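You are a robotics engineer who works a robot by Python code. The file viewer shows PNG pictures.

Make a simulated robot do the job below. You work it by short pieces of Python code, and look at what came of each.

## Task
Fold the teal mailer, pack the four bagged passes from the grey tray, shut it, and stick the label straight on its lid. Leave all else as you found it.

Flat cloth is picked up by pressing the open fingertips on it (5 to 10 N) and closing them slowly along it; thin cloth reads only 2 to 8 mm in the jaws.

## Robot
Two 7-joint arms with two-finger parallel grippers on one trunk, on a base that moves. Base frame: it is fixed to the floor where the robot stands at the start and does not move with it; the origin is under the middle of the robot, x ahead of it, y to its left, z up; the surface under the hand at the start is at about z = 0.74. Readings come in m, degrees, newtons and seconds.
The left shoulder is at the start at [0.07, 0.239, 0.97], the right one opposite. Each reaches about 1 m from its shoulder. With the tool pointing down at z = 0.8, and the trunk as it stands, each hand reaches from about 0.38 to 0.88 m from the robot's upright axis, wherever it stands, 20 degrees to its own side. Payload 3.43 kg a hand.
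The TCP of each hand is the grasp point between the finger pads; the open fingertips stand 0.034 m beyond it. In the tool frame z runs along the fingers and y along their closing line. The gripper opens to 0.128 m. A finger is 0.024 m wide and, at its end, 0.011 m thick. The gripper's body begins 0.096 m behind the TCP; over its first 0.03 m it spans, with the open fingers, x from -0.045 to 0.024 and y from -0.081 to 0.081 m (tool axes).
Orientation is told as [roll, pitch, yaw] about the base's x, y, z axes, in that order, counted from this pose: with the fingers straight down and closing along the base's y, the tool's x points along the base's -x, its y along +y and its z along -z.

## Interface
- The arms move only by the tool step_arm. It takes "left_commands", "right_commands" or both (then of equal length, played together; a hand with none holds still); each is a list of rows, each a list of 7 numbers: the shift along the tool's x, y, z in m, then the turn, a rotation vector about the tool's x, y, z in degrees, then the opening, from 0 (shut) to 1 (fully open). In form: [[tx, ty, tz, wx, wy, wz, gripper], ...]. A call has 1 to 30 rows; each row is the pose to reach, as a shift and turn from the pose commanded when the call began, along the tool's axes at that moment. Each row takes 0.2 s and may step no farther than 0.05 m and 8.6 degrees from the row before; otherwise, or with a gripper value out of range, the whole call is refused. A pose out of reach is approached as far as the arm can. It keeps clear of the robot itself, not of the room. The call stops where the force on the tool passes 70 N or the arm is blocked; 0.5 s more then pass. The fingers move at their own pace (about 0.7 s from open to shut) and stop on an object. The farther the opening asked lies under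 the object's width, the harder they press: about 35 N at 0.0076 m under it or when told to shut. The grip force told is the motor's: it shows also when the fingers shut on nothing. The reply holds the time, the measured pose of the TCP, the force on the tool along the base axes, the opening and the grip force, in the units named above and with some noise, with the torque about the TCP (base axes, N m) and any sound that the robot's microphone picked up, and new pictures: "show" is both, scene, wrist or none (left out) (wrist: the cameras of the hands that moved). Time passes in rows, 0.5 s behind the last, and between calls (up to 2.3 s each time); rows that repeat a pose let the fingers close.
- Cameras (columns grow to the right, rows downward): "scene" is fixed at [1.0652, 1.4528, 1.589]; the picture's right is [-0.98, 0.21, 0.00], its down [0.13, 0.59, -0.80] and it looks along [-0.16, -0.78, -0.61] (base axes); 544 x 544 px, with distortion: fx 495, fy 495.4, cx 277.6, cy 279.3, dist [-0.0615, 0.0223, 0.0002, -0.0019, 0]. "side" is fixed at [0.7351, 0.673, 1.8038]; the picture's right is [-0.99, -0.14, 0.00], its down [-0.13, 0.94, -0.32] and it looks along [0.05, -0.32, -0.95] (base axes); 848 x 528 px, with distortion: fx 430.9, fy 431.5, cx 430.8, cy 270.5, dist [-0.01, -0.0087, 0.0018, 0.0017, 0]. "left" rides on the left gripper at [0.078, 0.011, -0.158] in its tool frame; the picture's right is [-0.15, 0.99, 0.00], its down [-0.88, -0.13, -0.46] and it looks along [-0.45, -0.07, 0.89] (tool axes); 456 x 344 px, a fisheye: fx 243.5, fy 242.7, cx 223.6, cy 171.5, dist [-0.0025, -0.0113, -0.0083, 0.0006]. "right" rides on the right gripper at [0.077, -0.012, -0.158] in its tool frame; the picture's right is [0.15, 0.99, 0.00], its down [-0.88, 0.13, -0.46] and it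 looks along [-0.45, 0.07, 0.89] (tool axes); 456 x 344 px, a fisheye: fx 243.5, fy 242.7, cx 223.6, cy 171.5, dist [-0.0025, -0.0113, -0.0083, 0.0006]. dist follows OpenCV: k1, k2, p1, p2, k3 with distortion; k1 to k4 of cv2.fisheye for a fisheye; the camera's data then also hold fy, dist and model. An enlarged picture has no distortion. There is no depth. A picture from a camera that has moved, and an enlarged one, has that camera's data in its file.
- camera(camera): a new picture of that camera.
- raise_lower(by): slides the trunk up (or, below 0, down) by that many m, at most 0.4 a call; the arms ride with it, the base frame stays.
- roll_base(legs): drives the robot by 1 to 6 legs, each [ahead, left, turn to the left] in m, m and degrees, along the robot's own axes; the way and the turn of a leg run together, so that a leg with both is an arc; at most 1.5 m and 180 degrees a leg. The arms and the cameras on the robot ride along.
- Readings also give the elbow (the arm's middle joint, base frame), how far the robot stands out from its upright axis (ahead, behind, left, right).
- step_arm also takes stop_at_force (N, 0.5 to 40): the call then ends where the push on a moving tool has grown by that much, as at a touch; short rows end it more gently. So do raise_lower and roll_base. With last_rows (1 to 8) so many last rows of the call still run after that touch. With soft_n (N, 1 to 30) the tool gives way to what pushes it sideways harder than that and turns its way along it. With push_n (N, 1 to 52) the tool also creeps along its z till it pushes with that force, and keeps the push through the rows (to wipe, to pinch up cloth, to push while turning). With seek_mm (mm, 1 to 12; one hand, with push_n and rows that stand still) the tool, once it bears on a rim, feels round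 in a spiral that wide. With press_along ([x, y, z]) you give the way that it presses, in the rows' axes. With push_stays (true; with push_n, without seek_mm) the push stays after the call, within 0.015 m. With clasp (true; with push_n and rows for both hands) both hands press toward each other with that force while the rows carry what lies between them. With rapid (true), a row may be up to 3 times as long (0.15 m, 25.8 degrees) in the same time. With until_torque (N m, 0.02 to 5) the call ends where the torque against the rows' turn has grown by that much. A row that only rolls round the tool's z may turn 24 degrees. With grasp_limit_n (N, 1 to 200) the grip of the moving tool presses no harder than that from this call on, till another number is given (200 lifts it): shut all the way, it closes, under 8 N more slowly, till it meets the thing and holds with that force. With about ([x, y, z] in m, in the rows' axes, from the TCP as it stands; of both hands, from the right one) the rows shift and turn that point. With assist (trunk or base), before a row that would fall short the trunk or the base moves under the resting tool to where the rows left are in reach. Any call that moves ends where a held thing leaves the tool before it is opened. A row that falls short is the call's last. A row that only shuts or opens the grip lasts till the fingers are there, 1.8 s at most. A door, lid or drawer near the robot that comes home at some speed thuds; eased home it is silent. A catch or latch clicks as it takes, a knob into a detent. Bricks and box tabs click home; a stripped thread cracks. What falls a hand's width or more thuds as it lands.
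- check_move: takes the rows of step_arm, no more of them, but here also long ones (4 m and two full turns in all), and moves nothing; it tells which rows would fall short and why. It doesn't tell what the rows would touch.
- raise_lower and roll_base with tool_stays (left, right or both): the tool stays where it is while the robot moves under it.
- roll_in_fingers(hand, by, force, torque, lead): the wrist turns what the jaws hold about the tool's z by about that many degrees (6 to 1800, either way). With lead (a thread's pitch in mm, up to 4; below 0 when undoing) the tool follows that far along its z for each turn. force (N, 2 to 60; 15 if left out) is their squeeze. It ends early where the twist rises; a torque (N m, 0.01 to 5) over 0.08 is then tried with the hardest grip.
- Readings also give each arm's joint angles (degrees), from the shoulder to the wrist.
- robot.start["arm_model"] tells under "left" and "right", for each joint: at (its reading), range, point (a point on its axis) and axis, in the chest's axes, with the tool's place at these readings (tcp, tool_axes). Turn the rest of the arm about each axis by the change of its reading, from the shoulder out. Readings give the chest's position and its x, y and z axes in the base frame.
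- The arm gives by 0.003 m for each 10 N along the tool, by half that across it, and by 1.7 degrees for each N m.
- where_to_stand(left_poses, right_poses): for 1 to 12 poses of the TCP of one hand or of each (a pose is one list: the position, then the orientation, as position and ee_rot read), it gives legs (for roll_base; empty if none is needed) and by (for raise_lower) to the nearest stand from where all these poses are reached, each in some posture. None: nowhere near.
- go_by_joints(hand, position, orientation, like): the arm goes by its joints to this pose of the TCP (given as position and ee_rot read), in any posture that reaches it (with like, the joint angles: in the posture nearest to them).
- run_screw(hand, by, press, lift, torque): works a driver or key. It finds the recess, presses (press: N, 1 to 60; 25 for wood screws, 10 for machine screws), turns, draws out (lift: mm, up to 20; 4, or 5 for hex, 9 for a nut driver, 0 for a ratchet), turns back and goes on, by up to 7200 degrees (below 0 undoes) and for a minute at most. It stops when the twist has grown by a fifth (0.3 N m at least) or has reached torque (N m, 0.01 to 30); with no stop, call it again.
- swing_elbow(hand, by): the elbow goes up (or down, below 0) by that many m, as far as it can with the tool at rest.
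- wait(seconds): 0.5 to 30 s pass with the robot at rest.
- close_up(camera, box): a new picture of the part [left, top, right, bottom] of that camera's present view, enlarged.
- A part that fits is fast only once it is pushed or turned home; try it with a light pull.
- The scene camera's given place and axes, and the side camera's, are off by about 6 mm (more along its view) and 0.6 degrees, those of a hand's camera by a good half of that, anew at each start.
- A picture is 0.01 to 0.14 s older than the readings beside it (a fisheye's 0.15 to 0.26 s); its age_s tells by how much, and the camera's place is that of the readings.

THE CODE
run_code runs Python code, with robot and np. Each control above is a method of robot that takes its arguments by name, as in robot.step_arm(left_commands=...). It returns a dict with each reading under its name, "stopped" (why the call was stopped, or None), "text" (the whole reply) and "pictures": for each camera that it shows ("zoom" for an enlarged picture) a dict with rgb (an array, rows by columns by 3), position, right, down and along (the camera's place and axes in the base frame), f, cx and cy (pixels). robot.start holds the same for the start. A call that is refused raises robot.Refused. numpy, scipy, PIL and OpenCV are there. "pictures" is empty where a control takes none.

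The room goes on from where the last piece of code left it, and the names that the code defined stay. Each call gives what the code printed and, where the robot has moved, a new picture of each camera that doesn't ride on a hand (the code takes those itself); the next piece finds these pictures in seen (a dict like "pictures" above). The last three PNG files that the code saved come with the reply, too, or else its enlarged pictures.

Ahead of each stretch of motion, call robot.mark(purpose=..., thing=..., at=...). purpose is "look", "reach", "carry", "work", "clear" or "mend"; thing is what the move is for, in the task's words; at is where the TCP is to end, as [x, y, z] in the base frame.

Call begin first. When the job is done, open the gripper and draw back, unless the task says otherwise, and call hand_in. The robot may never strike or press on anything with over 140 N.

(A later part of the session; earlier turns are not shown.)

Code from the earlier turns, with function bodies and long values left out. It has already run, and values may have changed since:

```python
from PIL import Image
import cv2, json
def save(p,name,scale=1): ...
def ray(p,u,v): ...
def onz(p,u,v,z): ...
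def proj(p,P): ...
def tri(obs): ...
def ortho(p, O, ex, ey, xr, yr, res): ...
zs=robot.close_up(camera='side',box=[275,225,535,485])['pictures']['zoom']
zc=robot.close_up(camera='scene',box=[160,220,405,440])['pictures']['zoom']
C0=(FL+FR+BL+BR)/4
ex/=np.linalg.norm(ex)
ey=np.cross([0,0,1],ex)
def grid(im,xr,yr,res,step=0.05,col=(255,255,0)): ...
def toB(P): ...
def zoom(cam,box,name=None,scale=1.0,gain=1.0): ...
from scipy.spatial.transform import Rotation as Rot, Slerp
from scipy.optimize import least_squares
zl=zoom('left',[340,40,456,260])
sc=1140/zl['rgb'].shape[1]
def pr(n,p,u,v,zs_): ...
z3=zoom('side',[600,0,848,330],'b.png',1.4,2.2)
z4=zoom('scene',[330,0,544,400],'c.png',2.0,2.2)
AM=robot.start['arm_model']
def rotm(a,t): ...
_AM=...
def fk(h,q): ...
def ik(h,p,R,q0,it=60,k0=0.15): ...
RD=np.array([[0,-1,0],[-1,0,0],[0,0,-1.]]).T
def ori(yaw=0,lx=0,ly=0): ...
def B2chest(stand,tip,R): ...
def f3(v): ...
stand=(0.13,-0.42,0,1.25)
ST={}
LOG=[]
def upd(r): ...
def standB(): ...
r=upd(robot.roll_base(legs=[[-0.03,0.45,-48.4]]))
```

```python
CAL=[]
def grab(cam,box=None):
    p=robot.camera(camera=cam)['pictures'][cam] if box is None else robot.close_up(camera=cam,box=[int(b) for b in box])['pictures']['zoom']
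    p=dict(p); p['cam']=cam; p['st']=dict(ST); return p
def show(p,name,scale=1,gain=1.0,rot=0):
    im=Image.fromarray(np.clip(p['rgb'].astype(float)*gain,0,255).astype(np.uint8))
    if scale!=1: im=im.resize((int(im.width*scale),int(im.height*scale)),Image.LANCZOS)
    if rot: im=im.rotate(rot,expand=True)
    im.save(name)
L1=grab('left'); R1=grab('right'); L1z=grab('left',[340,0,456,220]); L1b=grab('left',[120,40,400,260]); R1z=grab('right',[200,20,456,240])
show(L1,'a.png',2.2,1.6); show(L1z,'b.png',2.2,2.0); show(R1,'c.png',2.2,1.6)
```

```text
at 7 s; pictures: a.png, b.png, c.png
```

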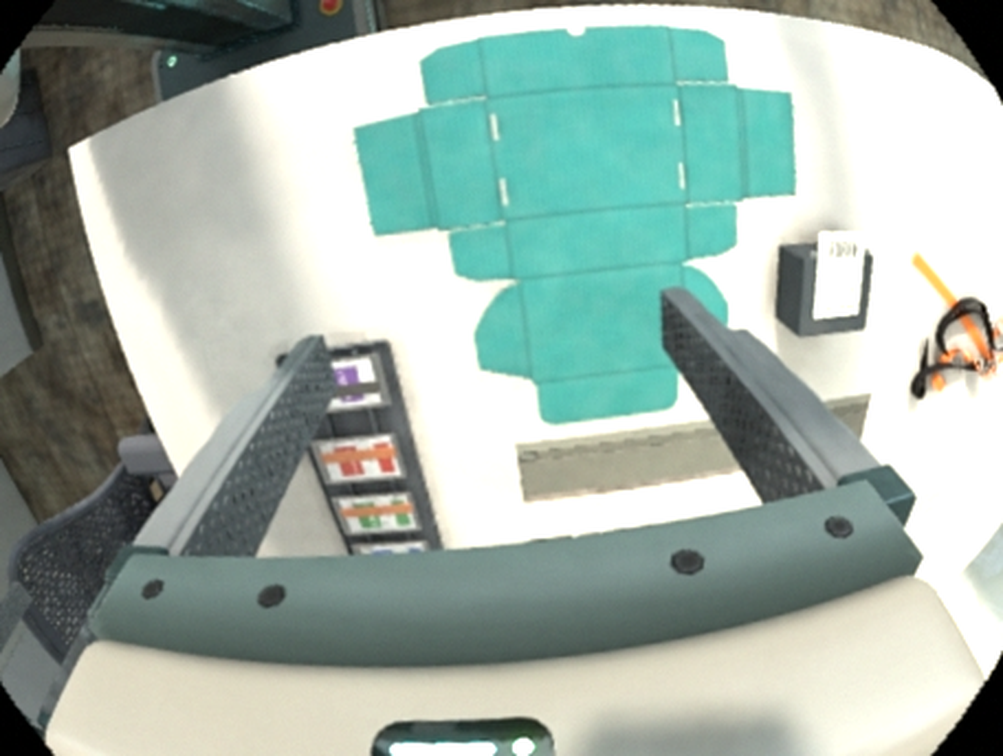

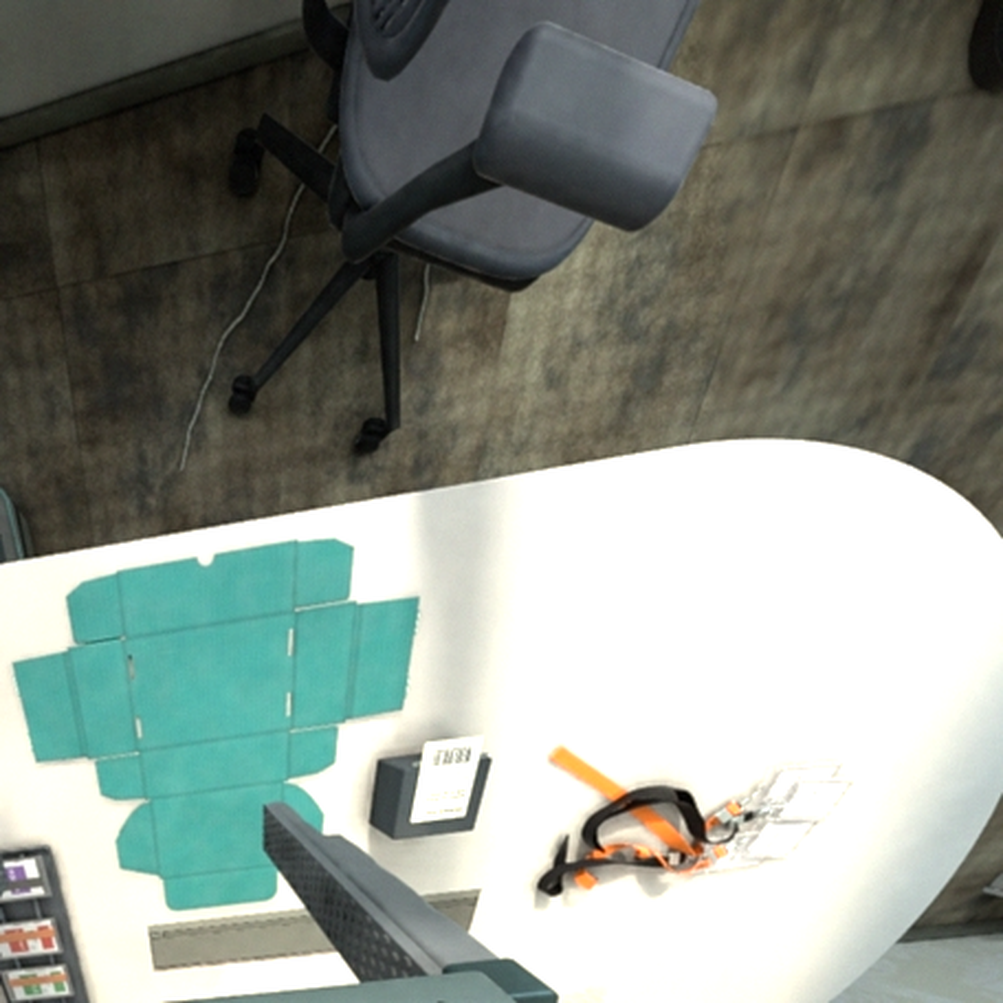

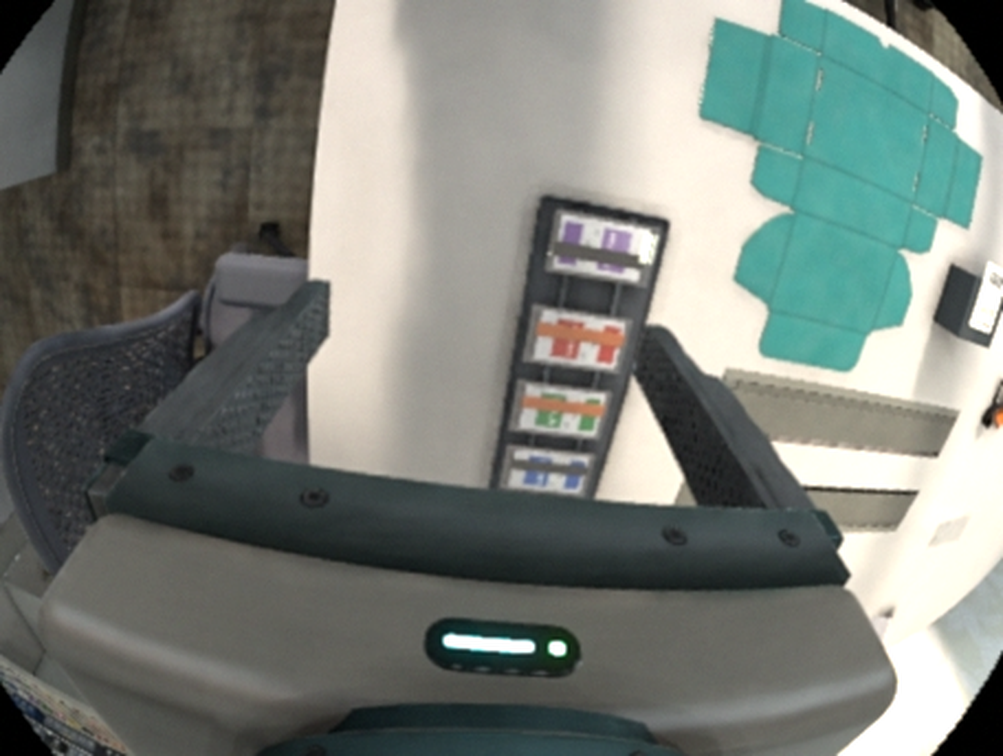

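```python
for n,u,v,z in [('cord end',182,470,0),('cord',225,335,0),('cord',280,245,0),('wheel',240,398,0.03),('wheel',245,165,0.03),('base edge',22,545,0.05)]:
    print(n,f3(toB(onz(L1z,u/2.2,v/2.2,z))))
for n,a,b in [('armrest',(800,965),(500,110)),('backbottom',(778,830),(385,75)),('hub',(668,805),(375,265))]:
    X,e=tri([(zl,a[0]/sc,a[1]/sc),(L1z,b[0]/2.2,b[1]/2.2)]); print(n,f3(toB(X)),f3(e))
q=grab('left',[330,0,456,60]); show(q,'a.png',2.2,2.0)
q2=grab('left',[300,0,456,344]); show(q2,'b.png',2.2,2.0)
show(L1b,'c.png',2.2,1.2)
```

```text
cord end [-0.089, -0.464, 0.0]
cord [-0.207, -0.68, 0.0]
cord [-0.33, -0.793, 0.0]
wheel [-0.231, -0.561, 0.03]
wheel [-0.25, -0.889, 0.03]
base edge [0.349, -0.365, 0.05]
armrest [-0.355, -0.505, 0.653] [0.005, 0.005]
backbottom [-0.303, -0.65, 0.5] [0.009, 0.009]
hub [-0.487, -0.702, 0.123] [0.026, 0.026]
at 7 s; pictures: a.png, b.png, c.png
```

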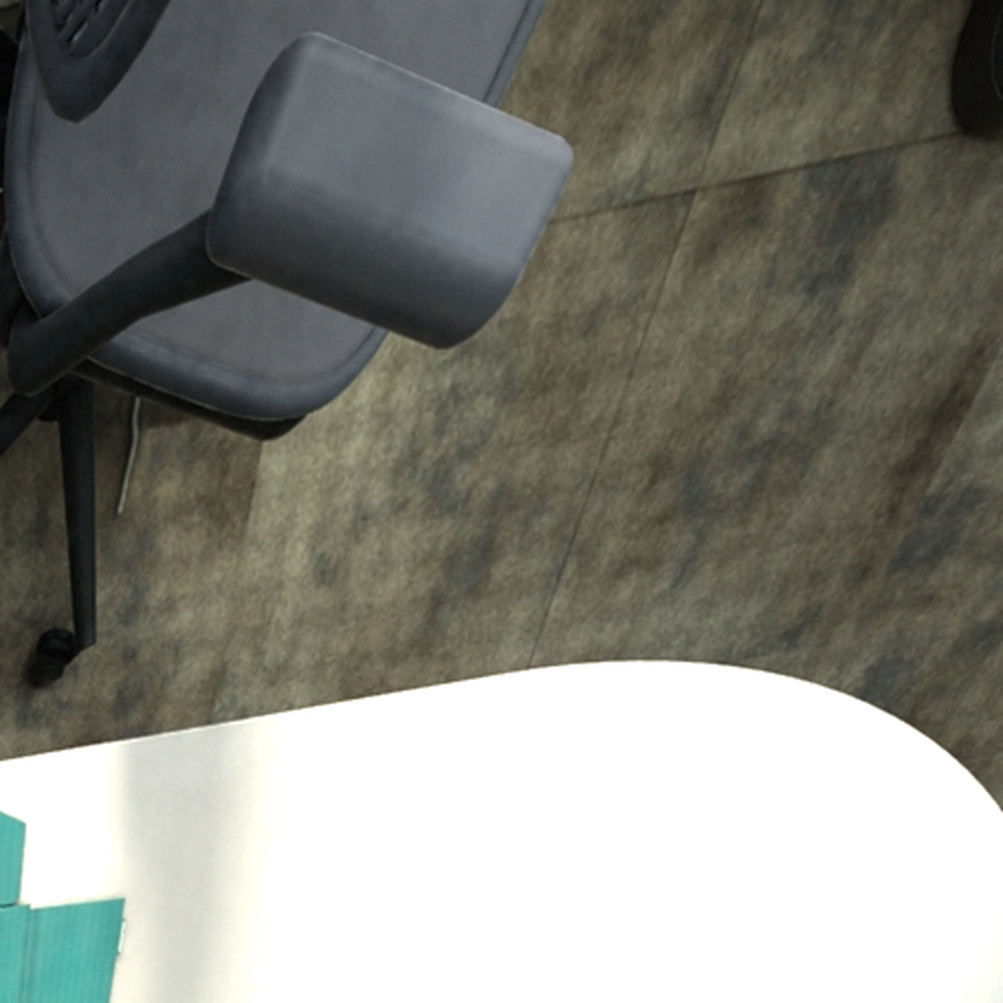

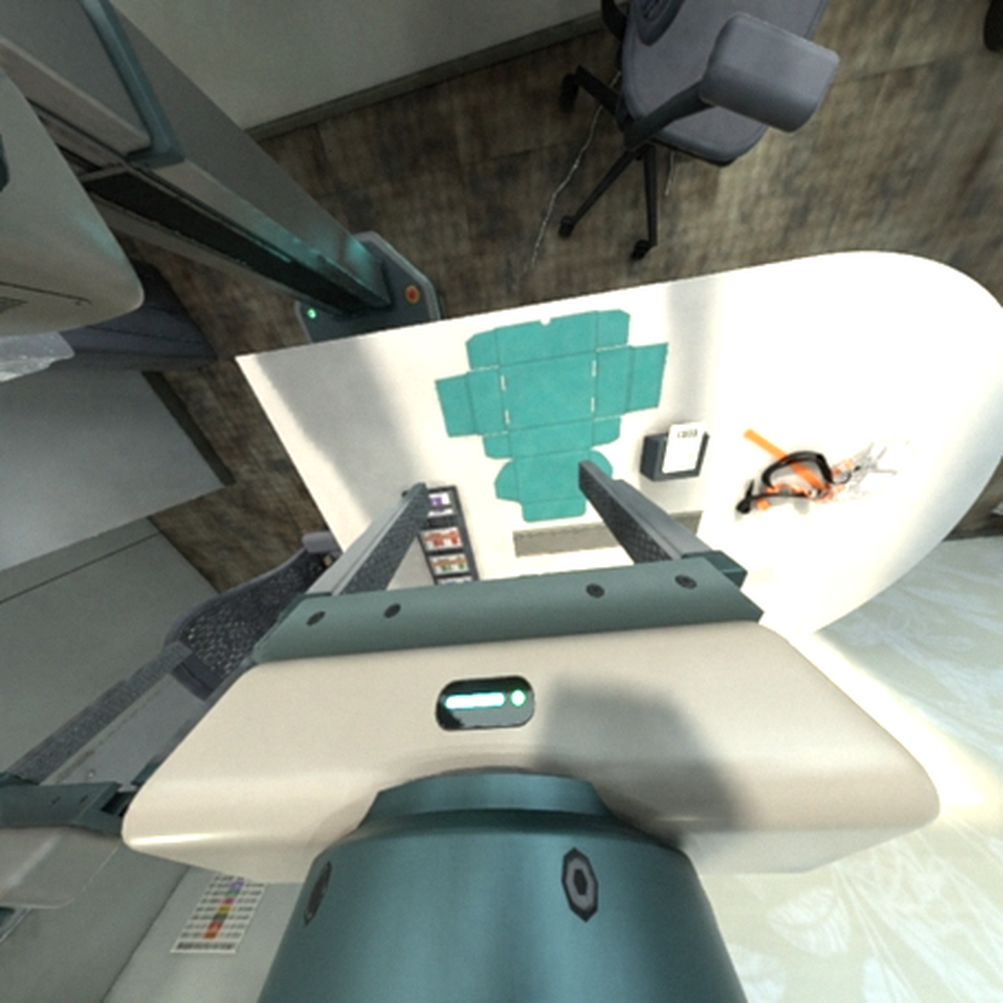

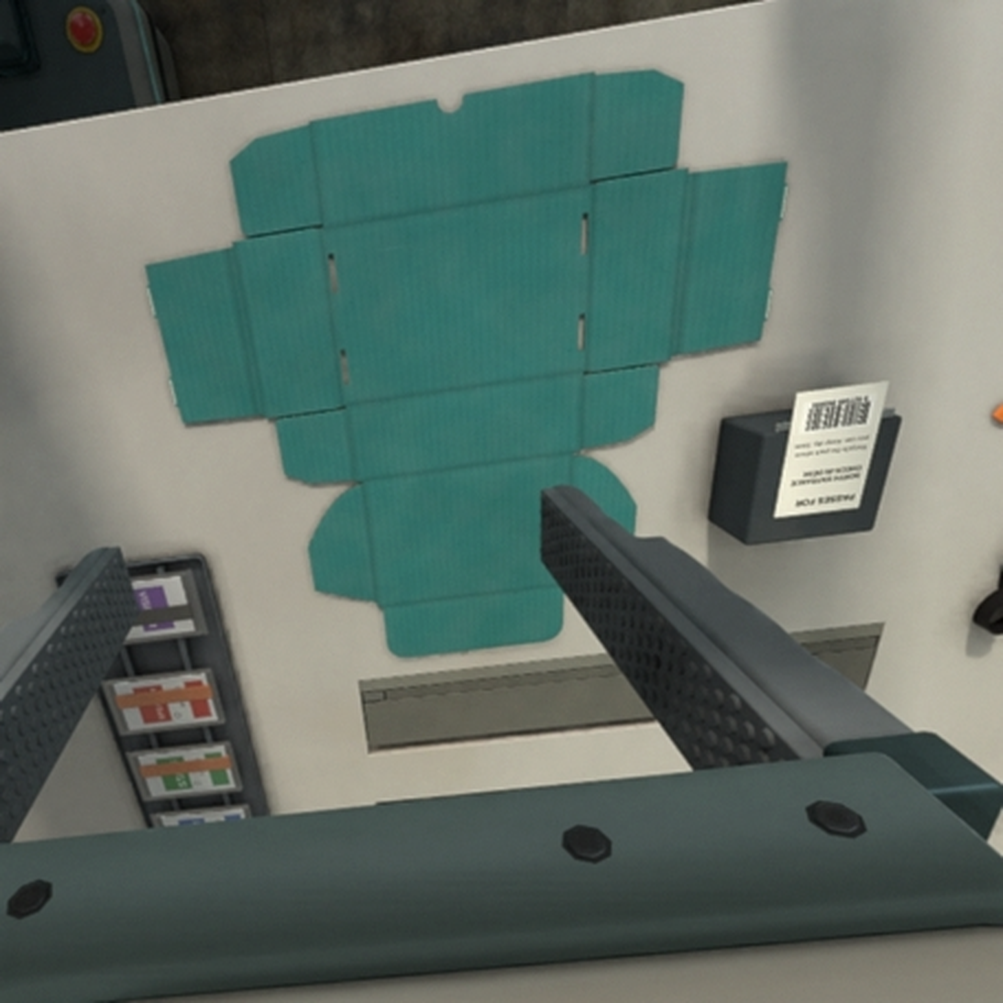

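```python
r=upd(robot.roll_base(legs=[[-0.0824,0.4268,8.0]])); print(r['stopped'],standB(),ST['left_elbow'])
ZT=0.74
R0W=np.diag([-1.,1,-1])
def MB(): return np.array([ex,ey,[0,0,1.]]).T
def B2W(p): return np.array([C0[0],C0[1],ZT])+np.asarray(p,float)@MB().T
def W2B(P): return (np.asarray(P,float)-np.array([C0[0],C0[1],ZT]))@MB()
def Rw(h,st=None):
    st=st or ST; return Rot.from_euler('xyz',st[h+'_ee_rot'],degrees=True).as_matrix()@R0W
def pose(h,st=None):
    "fingertip middle and axes in B"
    st=st or ST; R=Rw(h,st); return W2B(np.array(st[h+'_position'])+0.034*R[:,2]),MB().T@R
def wpose(tip,R):
    RW=MB()@R; return (B2W(tip)-0.034*RW[:,2]).tolist(),Rot.from_matrix(RW@R0W.T).as_euler('xyz',degrees=True).tolist()
def force(h): return np.array(ST[h+'_wrist_force'])@MB()
def rep(r=None,hs=('left','right')):
    if r is not None:
        print('t',r['clock'],'stopped:',r['stopped'])
        known=('clock','left_','right_','trunk','robot x','stands','chest')
        for l in r['text'].split('\n'):
            if not l.startswith(known): print('  >',l)
    for h in hs:
        p,R=pose(h); 
        print(' ',h[0].upper(),'tip',(p*1000).round(1),'z',R[:,2].round(3),'y',R[:,1].round(3),'F',force(h).round(1),'M',(np.array(ST[h+'_moment'])@MB()).round(2),'w',ST[h+'_grip_width'],ST[h+'_gripper_force'],'q',np.round(ST[h+'_joint angles']).astype(int),'elb',W2B(ST[h+'_elbow']).round(2))
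rep(r)
L2=grab('left'); R2=grab('right'); R2z=grab('right',[150,20,420,240]); L2z=grab('left',[20,20,300,240])
show(R2z,'a.png',2.2,1.2); show(L2z,'b.png',2.2,1.2)
```

```text
None (np.float64(0.18514410739296516), np.float64(-0.4180532930442307), np.float64(8.070489180730782)) [0.8053, 1.2263, 1.4521]
t 10.6 stopped: None
  L tip [-342.1 -148.5  467.8] z [ 0.004 -0.003 -1.   ] y [-0.991 -0.137 -0.003] F [ 0.9  0.7 -0.2] M [ 0.06 -0.01  0.  ] w 0.128 0.1 q [ 22 119  -3 124 124 -92  28] elb [-0.43 -0.48  0.71]
  R tip [ 24.9  81.8 461.3] z [ 0.004 -0.001 -1.   ] y [-0.99  -0.139 -0.003] F [-0.2  0.1  0.6] M [-0.03 -0.01  0.02] w 0.1278 0.1 q [104   3 -72  90 -76 109 -89] elb [0.35 0.09 0.62]
at 11 s; pictures: scene, side, a.png, b.png
```

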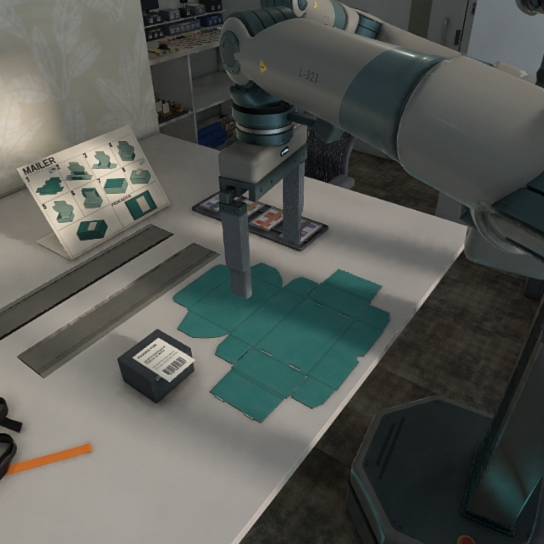

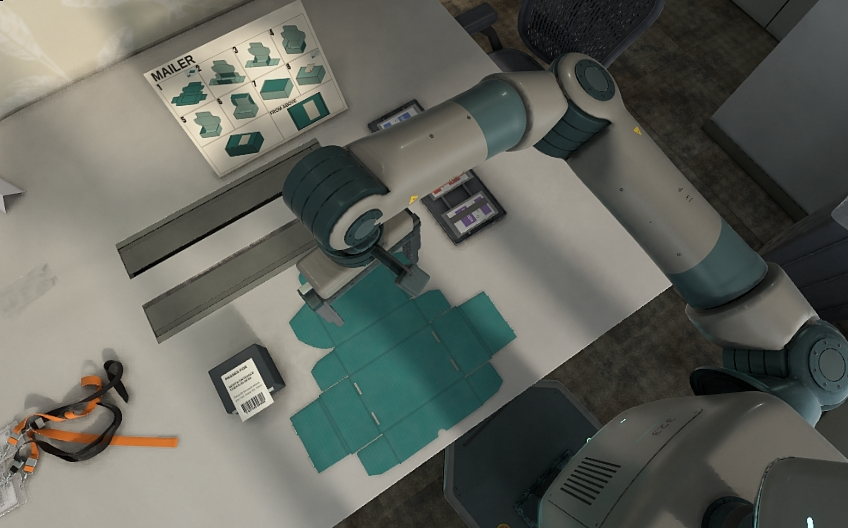

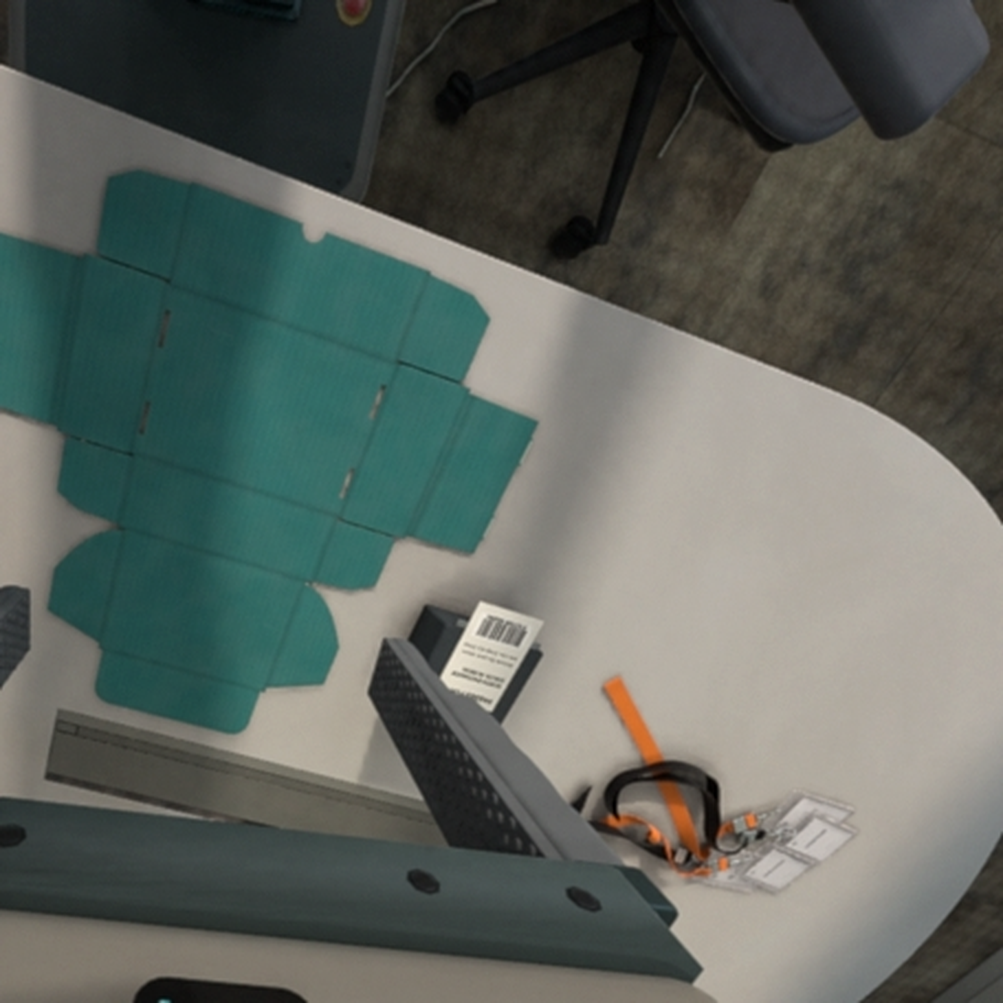

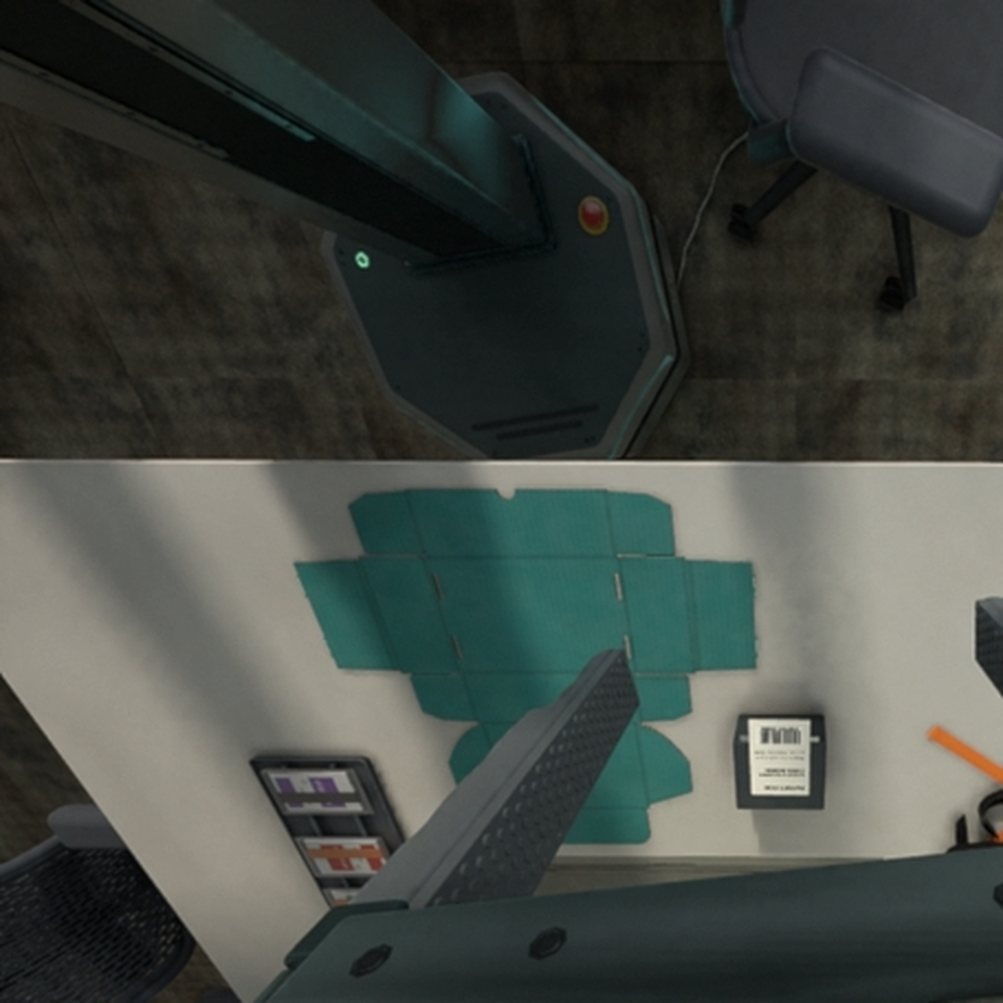

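```python
GR={'left':1.0,'right':1.0}
CMD={'left':None,'right':None}   # tracked commanded pose while a hand presses
def cur(h):
    if CMD[h] is not None: return CMD[h]
    return pose(h)
def path(h,wps,v=0.18,w=35.,n=None,start=None):
    "wps: list of (tip,R,grip); None keeps. Returns list of (tip,R,grip), one per row"
    p,R=start if start is not None else cur(h); g=GR[h]
    P=[np.array(p,float)];Rs=[R];G=[g];T=[0.]
    for wp in wps:
        p2=P[-1] if wp[0] is None else np.array(wp[0],float); R2=Rs[-1] if wp[1] is None else wp[1]
        g2=G[-1] if len(wp)<3 or wp[2] is None else wp[2]
        vv=wp[3] if len(wp)>3 else v
        d=np.linalg.norm((p2-0.034*R2[:,2])-(P[-1]-0.034*Rs[-1][:,2])); d=max(d,np.linalg.norm(p2-P[-1]))
        a=np.degrees(Rot.from_matrix(R2@Rs[-1].T).magnitude())
        T.append(T[-1]+max(d/vv,a/w,abs(g2-G[-1])*0.7,1e-3)); P.append(p2);Rs.append(R2);G.append(g2)
    T=np.array(T);P=np.array(P)
    m=max(1,int(np.ceil(T[-1]/0.2-1e-6))); n=max(n or 0,m)
    ts=np.linspace(0,T[-1],n+1)[1:]
    sl=Slerp(T,Rot.from_matrix(np.array(Rs)))
    return [(np.array([np.interp(t,T,P[:,i]) for i in range(3)]),sl(min(t,T[-1])).as_matrix(),float(np.interp(t,T,G))) for t in ts]
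def rows(h,pts,start=None):
    p0,R0=start if start is not None else cur(h); t0=p0-0.034*R0[:,2]; out=[]
    for p,R,g in pts:
        t=np.array(p)-0.034*R[:,2]
        out.append([*(R0.T@(t-t0)).tolist(),*np.degrees(Rot.from_matrix(R0.T@R).as_rotvec()).tolist(),float(np.clip(g,0,1))])
    return out
def sync(left,right,**kw):
    a=path('left',left,**kw) if left else None; b=path('right',right,**kw) if right else None
    if a and b:
        n=max(len(a),len(b)); a=path('left',left,n=n,**kw); b=path('right',right,n=n,**kw)
    return a,b
def chk(L=None,R=None):
    kw={}
    def thin(x): 
        if len(x)<=30: return x
        return [x[i] for i in np.linspace(0,len(x)-1,30).round().astype(int)]
    if L: kw['left_commands']=rows('left',thin(L))
    if R: kw['right_commands']=rows('right',thin(R))
    r=robot.check_move(**kw); print('check:',r['text']); return r
def play(L=None,R=None,keep=(),quiet=False,**kw):
    "plays row lists; hands named in keep go on from the commanded pose afterwards"
    n=max(len(L or []),len(R or [])); i=0
    if L and len(L)<n: L=L+[L[-1]]*(n-len(L))
    if R and len(R)<n: R=R+[R[-1]]*(n-len(R))
    k=int(np.ceil(n/30)); m=int(np.ceil(n/k))
    while i<n:
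        a={}
        for h,x in(('left',L),('right',R)):
            if x: a[h+'_commands']=rows(h,x[i:i+m])
        r=upd(robot.step_arm(**a,**kw)); LOG.append(r['text'])
        for h,x in(('left',L),('right',R)):
            if x:
                last=x[min(i+m,n)-1]; GR[h]=last[2]
                CMD[h]=(np.array(last[0],float),last[1]) if (h in keep and not r['stopped']) else None
        i+=m
        if r['stopped']: break
    if not quiet: rep(r,[h for h,x in(('left',L),('right',R)) if x])
    return r
def mv(left=None,right=None,v=0.18,w=35.,check=False,**kw):
    a,b=sync(left,right,v=v,w=w)
    if check: return chk(a,b)
    return play(a,b,**kw)
def mark(purpose,thing,tip,R=None):
    R=RD if R is None else R
    robot.mark(purpose=purpose,thing=thing,at=[round(x,4) for x in wpose(tip,R)[0]])
X,e=tri([(z3,783/1.4,355/1.4),(z4,752/2,449/2)]); print('chest led',X,e)
X,e=tri([(z3,787/1.4,480/1.4),(z4,800/2,512/2)]); print('chest panel bottom left',X,e)
mv(right=[((0.05,-0.12,0.2),ori(0),0.5),((0.05,-0.168,0.06),ori(0),0.0),((0.05,-0.168,0.0),ori(0),0.0),((0.05,-0.14,0.05),ori(0),0.0),((0.05,-0.05,0.05),ori(0),0.0)],check=True)
```

```text
chest led [ 0.1432 -0.0655  0.8497] [0.0052076278260899354, 0.005207627826089844]
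chest panel bottom left [0.1441 0.0899 0.8326] [0.010994999432131624, 0.010994999432131496]
check: every row is in reach
at 11 s; pictures: scene, side
```

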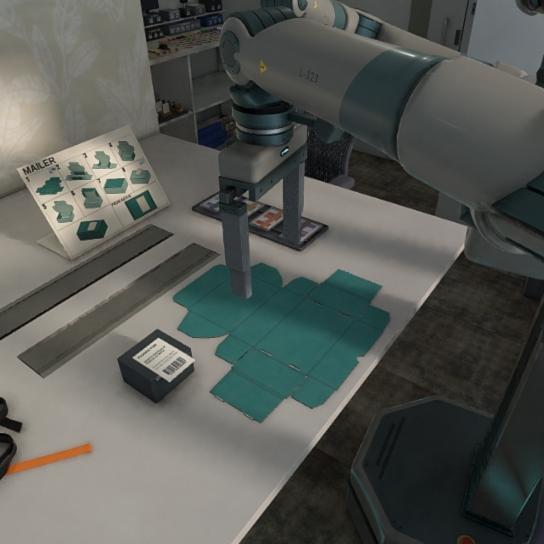

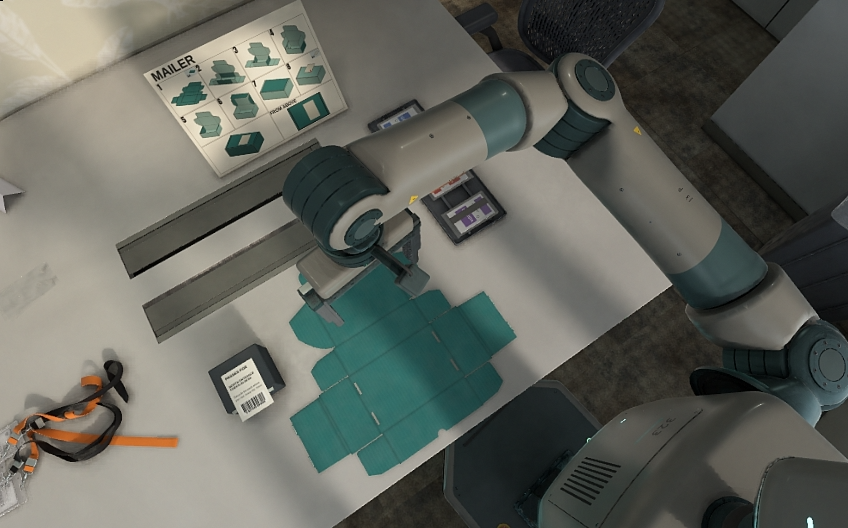

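```python
mark('reach','teal mailer',(0.05,-0.168,0.0))
r=mv(right=[((0.05,-0.08,0.2),ori(0),1.0),((0.05,-0.125,0.07),ori(0),1.0)],v=0.22)
R3=grab('right'); R3z=grab('right',[60,0,400,240])
mark('reach','teal mailer',(-0.03,0.03,0.003),ori(0,-25,0))
p,o=wpose((-0.10,0.04,0.13),ori(0,-25,0))
r=upd(robot.go_by_joints(hand='left',position=p,orientation=o,like=[55,55,-82,115,85,-60,55])); rep(r)
L3=grab('left'); L3z=grab('left',[60,0,400,240])
show(R3z,'a.png',2.2,1.2); show(L3z,'b.png',2.2,1.2)
```

```text
t 13.7 stopped: None
  > right joints allow a turn about the tool's z of: [230.0, -140.0]
  R tip [  50.9 -124.8   70.5] z [-0.002  0.002 -1.   ] y [-1.     0.001  0.002] F [0.4 0.9 0.1] M [0.01 0.01 0.  ] w 0.1278 0.1 q [  77   -3 -110  122 -112   81  -44] elb [0.31 0.09 0.41]
t 17.8 stopped: None
  L tip [-98.9  39.5 129. ] z [ 0.426  0.    -0.905] y [-0.905 -0.005 -0.426] F [-0.2  0.3 -0.6] M [-0.03 -0.   -0.01] w 0.128 0.1 q [ 61  60 -75 117  90 -70  45] elb [-0.44 -0.21  0.4 ]
  R tip [  52.5 -124.4   70.7] z [-0.002  0.002 -1.   ] y [-1.     0.001  0.002] F [ 0.3  0.  -0.6] M [0.02 0.02 0.02] w 0.1278 0.0 q [  77   -3 -110  122 -111   81  -44] elb [0.31 0.09 0.41]
at 18 s; pictures: scene, side, a.png, b.png
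```

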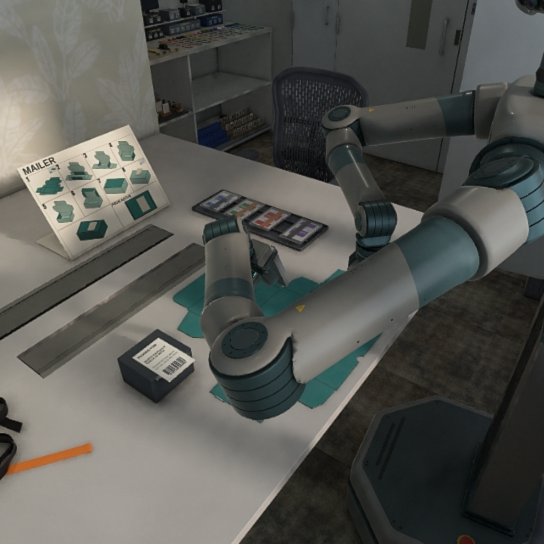

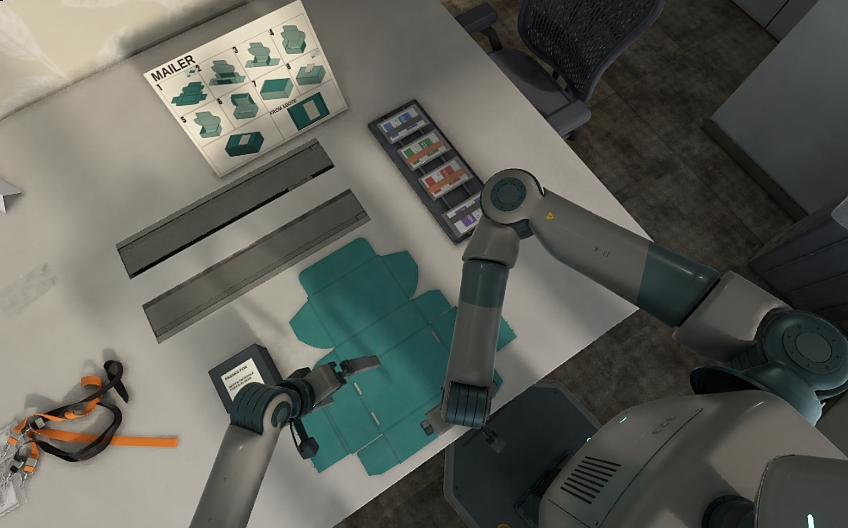

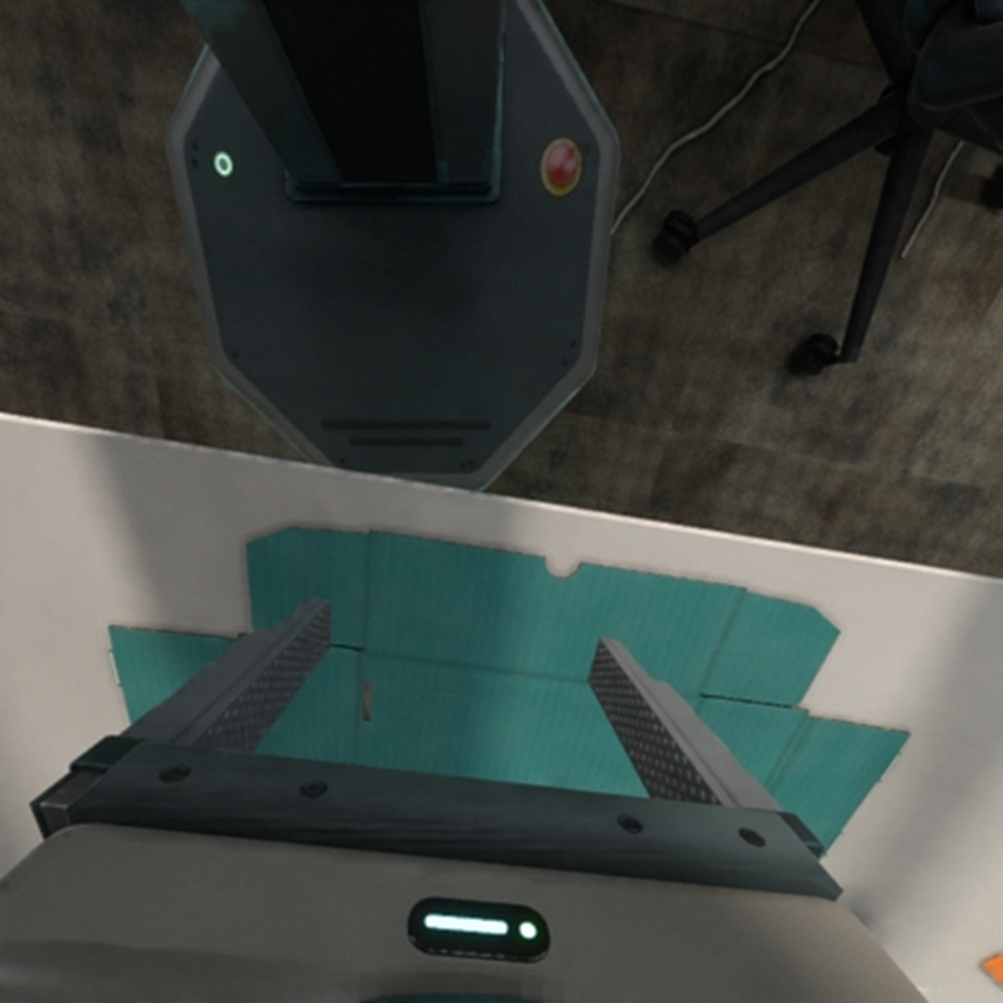

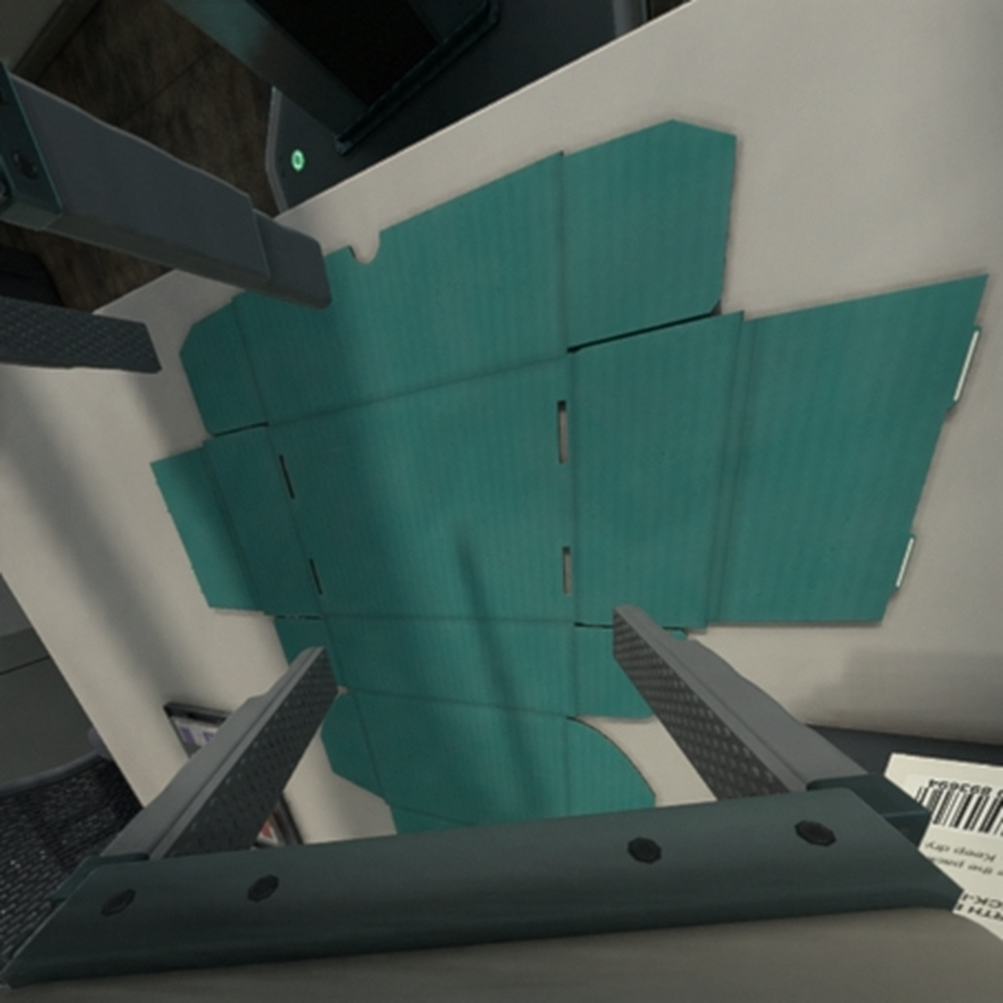

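```python
from scipy import ndimage as ndi
zs=dict(zs,cam='side');zc=dict(zc,cam='scene')
L3a=grab('left',[200,0,420,170]); L3b=grab('left',[60,20,240,200]); R3a=grab('right',[90,80,250,200]); R3b=grab('right',[230,90,390,210])
VIEWS=[zs,zc,L1b,R1z,L2z,R2z,L3z,R3z,L3a,L3b,R3a,R3b]
half=np.array([(115,-153),(115,-152),(162,-149),(187,-136),(187,-80),(197,-77),(197,-74),(279,-70),(279,70),(197,74),(197,77),(187,80),(187,138),(162,151),(115,155),(108,158),(128,164),(148,181),(164,202),(176,222),(176,276),(108,299),(102,306),(102,358),(96,372),(84,378)],float)/1000
def poly(hf): return np.vstack([hf,hf[::-1]*[-1,1]])
def sdist(Q,PL):
    A=PL;Bq=np.roll(PL,-1,0);D=Bq-A
    t=np.clip(((Q[:,None]-A)*D).sum(-1)/(D*D).sum(-1),0,1)
    V=Q[:,None]-(A+t[...,None]*D); d=np.linalg.norm(V,axis=-1); i=d.argmin(1); k=np.arange(len(Q))
    s=np.sign(V[k,i,0]*D[i,1]-V[k,i,1]*D[i,0]); return d[k,i]*s,i
def edgepts(p):
    im=p['rgb'].astype(float); 
    # sample normals across the model outline, find the teal edge
    PL=poly(half); out=[]
    for i in range(len(PL)):
        a,b=PL[i],PL[(i+1)%len(PL)]; Ln=np.linalg.norm(b-a)
        if Ln<0.02: continue
        t=(b-a)/Ln; nrm=np.array([t[1],-t[0]])
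        for s in np.arange(0.006,Ln-0.005,0.004):
            c=a+t*s
            if abs(c[0])<0.02 and c[1]<0: continue
            if abs(c[0])>0.27 and 0.018<abs(c[1])<0.064: continue
            ds=np.arange(-0.014,0.014,0.00025)
            Q=c+ds[:,None]*nrm; uv=proj(p,B2W(np.c_[Q,np.full(len(Q),0.002)]))
            if uv.min()<1 or uv[:,0].max()>im.shape[1]-2 or uv[:,1].max()>im.shape[0]-2: continue
            col=np.stack([ndi.map_coordinates(im[...,k],[uv[:,1],uv[:,0]],order=1) for k in range(3)],1)
            te=col[:,1]-col[:,0]; ti=np.median(te[:16]); to=np.median(te[-16:])
            if ti<25 or abs(to)>12 or col[-16:].mean()<75 or te[:16].std()>5 or col[-16:,0].mean()<col[-16:,2].mean()+2: continue
            th=(ti+to)/2; j=np.argmax(te<th)
            if j<16: continue
            fr=(te[j-1]-th)/(te[j-1]-te[j]); out.append(uv[j-1]+fr*(uv[j]-uv[j-1]))
    return np.array(out)
EP=[edgepts(p) for p in VIEWS]; print([len(e) for e in EP])
CAMS=['side','scene','left','right']
def axes(p): return np.array([p['right'],p['down'],p['along']],float).T
def baseaxes(p):
    # axes in which the mounting error is constant
    return Rw(p['cam'],p['st']) if p['cam'] in('left','right') else np.eye(3)
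def corr(p,c):
    Bx=baseaxes(p); dR=Bx@Rot.from_rotvec(c[3:6]).as_matrix()@Bx.T; A=dR@axes(p)
    q=dict(p); q['position']=np.array(p['position'])+Bx@c[:3]; q['right'],q['down'],q['along']=A.T; return q
def backp(p,uv,z):
    d=np.array(p['along'])+((uv[:,0]-p['cx'])/p['f'])[:,None]*np.array(p['right'])+((uv[:,1]-p['cy'])/p['f'])[:,None]*np.array(p['down'])
    o=np.array(p['position']); s=(z-o[2])/d[:,2]; return o+d*s[:,None],s
def resid(x,det=False):
    cc=x[:24].reshape(4,6); bx,by,bz,yaw=x[24:28]; hf=half+x[28:].reshape(-1,2); out=[];st=[]
    c,s=np.cos(yaw),np.sin(yaw)
    for p,uv in zip(VIEWS,EP):
        if len(uv)==0: continue
        q=corr(p,cc[CAMS.index(p['cam'])]); P,dep=backp(q,uv,ZT+bz); Q=W2B(P)[:,:2]-[bx,by]; Q=Q@np.array([[c,-s],[s,c]])
        d,_=sdist(Q,poly(hf)); sig=0.0004+0.6*dep/p['f']; out.append(d/sig*np.sqrt(30/max(len(d),30))); st.append((p['cam'],len(d),round(float(np.median(np.abs(d)))*1000,2)))
    for k in range(4):
        sp,sa=(0.005,np.radians(0.5)) if k<2 else (0.0025,np.radians(0.3))
        out.append(cc[k,:3]/sp); out.append(cc[k,3:]/sa)
    out.append(x[28:]/0.004)
    if det: return st
    return np.concatenate(out)
x0=np.zeros(28+half.size); x0[26]=0.002
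sol=least_squares(resid,x0,loss='soft_l1',x_scale=0.002,max_nfev=25)
x=sol.x; print(resid(x,True)); print('blank',x[24:27]*1000,np.degrees(x[27]))
for k in range(4): print(CAMS[k],x[6*k:6*k+3]*1000,np.degrees(x[6*k+3:6*k+6]))
print(((half+x[28:].reshape(-1,2))*1000).round(1).tolist())
cov=np.linalg.inv(sol.jac.T@sol.jac); print(np.sqrt(np.diag(cov))[24:28])
```

```text
[381, 308, 353, 293, 316, 359, 239, 132, 103, 80, 48, 47]
[('side', 381, 0.11), ('scene', 308, 0.12), ('left', 353, 0.18), ('right', 293, 0.42), ('left', 316, 0.34), ('right', 359, 0.32), ('left', 239, 0.17), ('right', 132, 0.56), ('left', 103, 0.09), ('left', 80, 0.12), ('right', 48, 0.08), ('right', 47, 0.06)]
blank [-2.3701 -4.5376  2.2072] -0.20835079113767188
side [ 0.7857 -0.3428 -3.1022] [ 0.2175  0.1407 -0.0193]
scene [-2.5801 -3.1901 -0.5852] [-0.1447 -0.4117 -0.6483]
left [1.6583 0.5317 6.5091] [ 0.1886  0.1343 -0.3015]
right [ 1.8311  4.1958 -8.3304] [0.0911 0.1242 0.1806]
[[114.9, -152.9], [114.8, -151.2], [162.2, -147.8], [187.0, -135.1], [186.9, -80.0], [197.3, -77.0], [197.2, -72.7], [278.6, -69.2], [278.6, 71.7], [197.9, 74.7], [197.2, 77.2], [186.9, 80.2], [186.8, 137.3], [162.2, 149.8], [114.9, 153.4], [108.0, 158.0], [127.9, 164.1], [148.0, 180.7], [163.8, 202.1], [175.5, 222.1], [175.2, 273.7], [108.9, 297.5], [102.2, 306.9], [101.6, 358.0], [95.9, 371.7], [83.9, 376.3]]
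[0.0015 0.0023 0.0013 0.001 ]
at 18 s; pictures: 052_zoom.png, 053_zoom.png, 054_zoom.png
```

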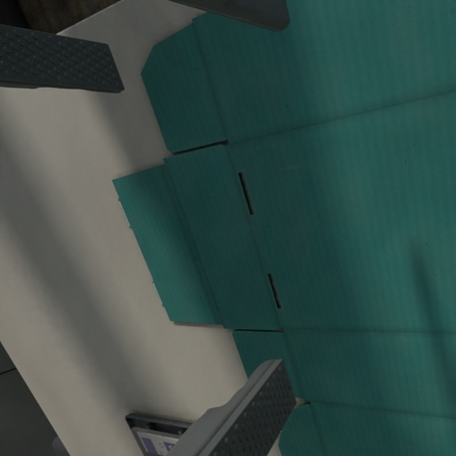

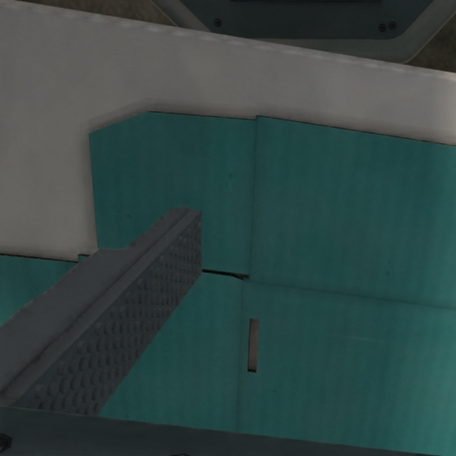

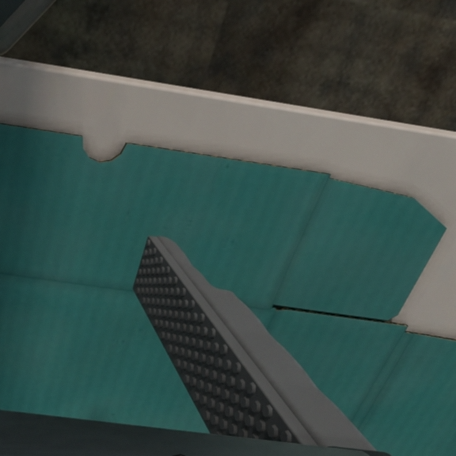

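```python
CC={k:x[6*i:6*i+6].copy() for i,k in enumerate(CAMS)}
def toolpt(h,v,st=None):
    st=st or ST; return np.array(st[h+'_position'])+Rw(h,st)@np.array(v)
FT={}
ims=[]
for h in('left','right'):
    row=[]
    for sy in(-1,1):
        full=L3 if h=='left' else R3
        c=proj(full,toolpt(h,[0,sy*0.064,0.03],full['st']))
        p=grab(h,[c[0]-30,c[1]-30,c[0]+30,c[1]+30]); FT[h,sy]=p
        im=np.clip(p['rgb']*2.2,0,255).astype(np.uint8).copy()
        q=corr(p,CC[h])
        for sx in(-1,1):
            u,v=proj(q,toolpt(h,[sx*0.012,sy*0.064,0.034])); cv2.circle(im,(int(round(u)),int(round(v))),2,(255,0,0),-1); print(h,sy,sx,round(u,1),round(v,1))
        row.append(im)
    ims.append(np.hstack(row))
Image.fromarray(np.vstack(ims)).save('a.png')
```

```text
left -1 -1 263.8 338.7
left -1 1 209.5 165.6
left 1 -1 219.1 361.1
left 1 1 219.1 177.4
right -1 -1 234.4 316.9
right -1 1 234.8 142.6
right 1 -1 125.9 290.2
right 1 1 174.7 126.2
at 18 s; pictures: a.png
```

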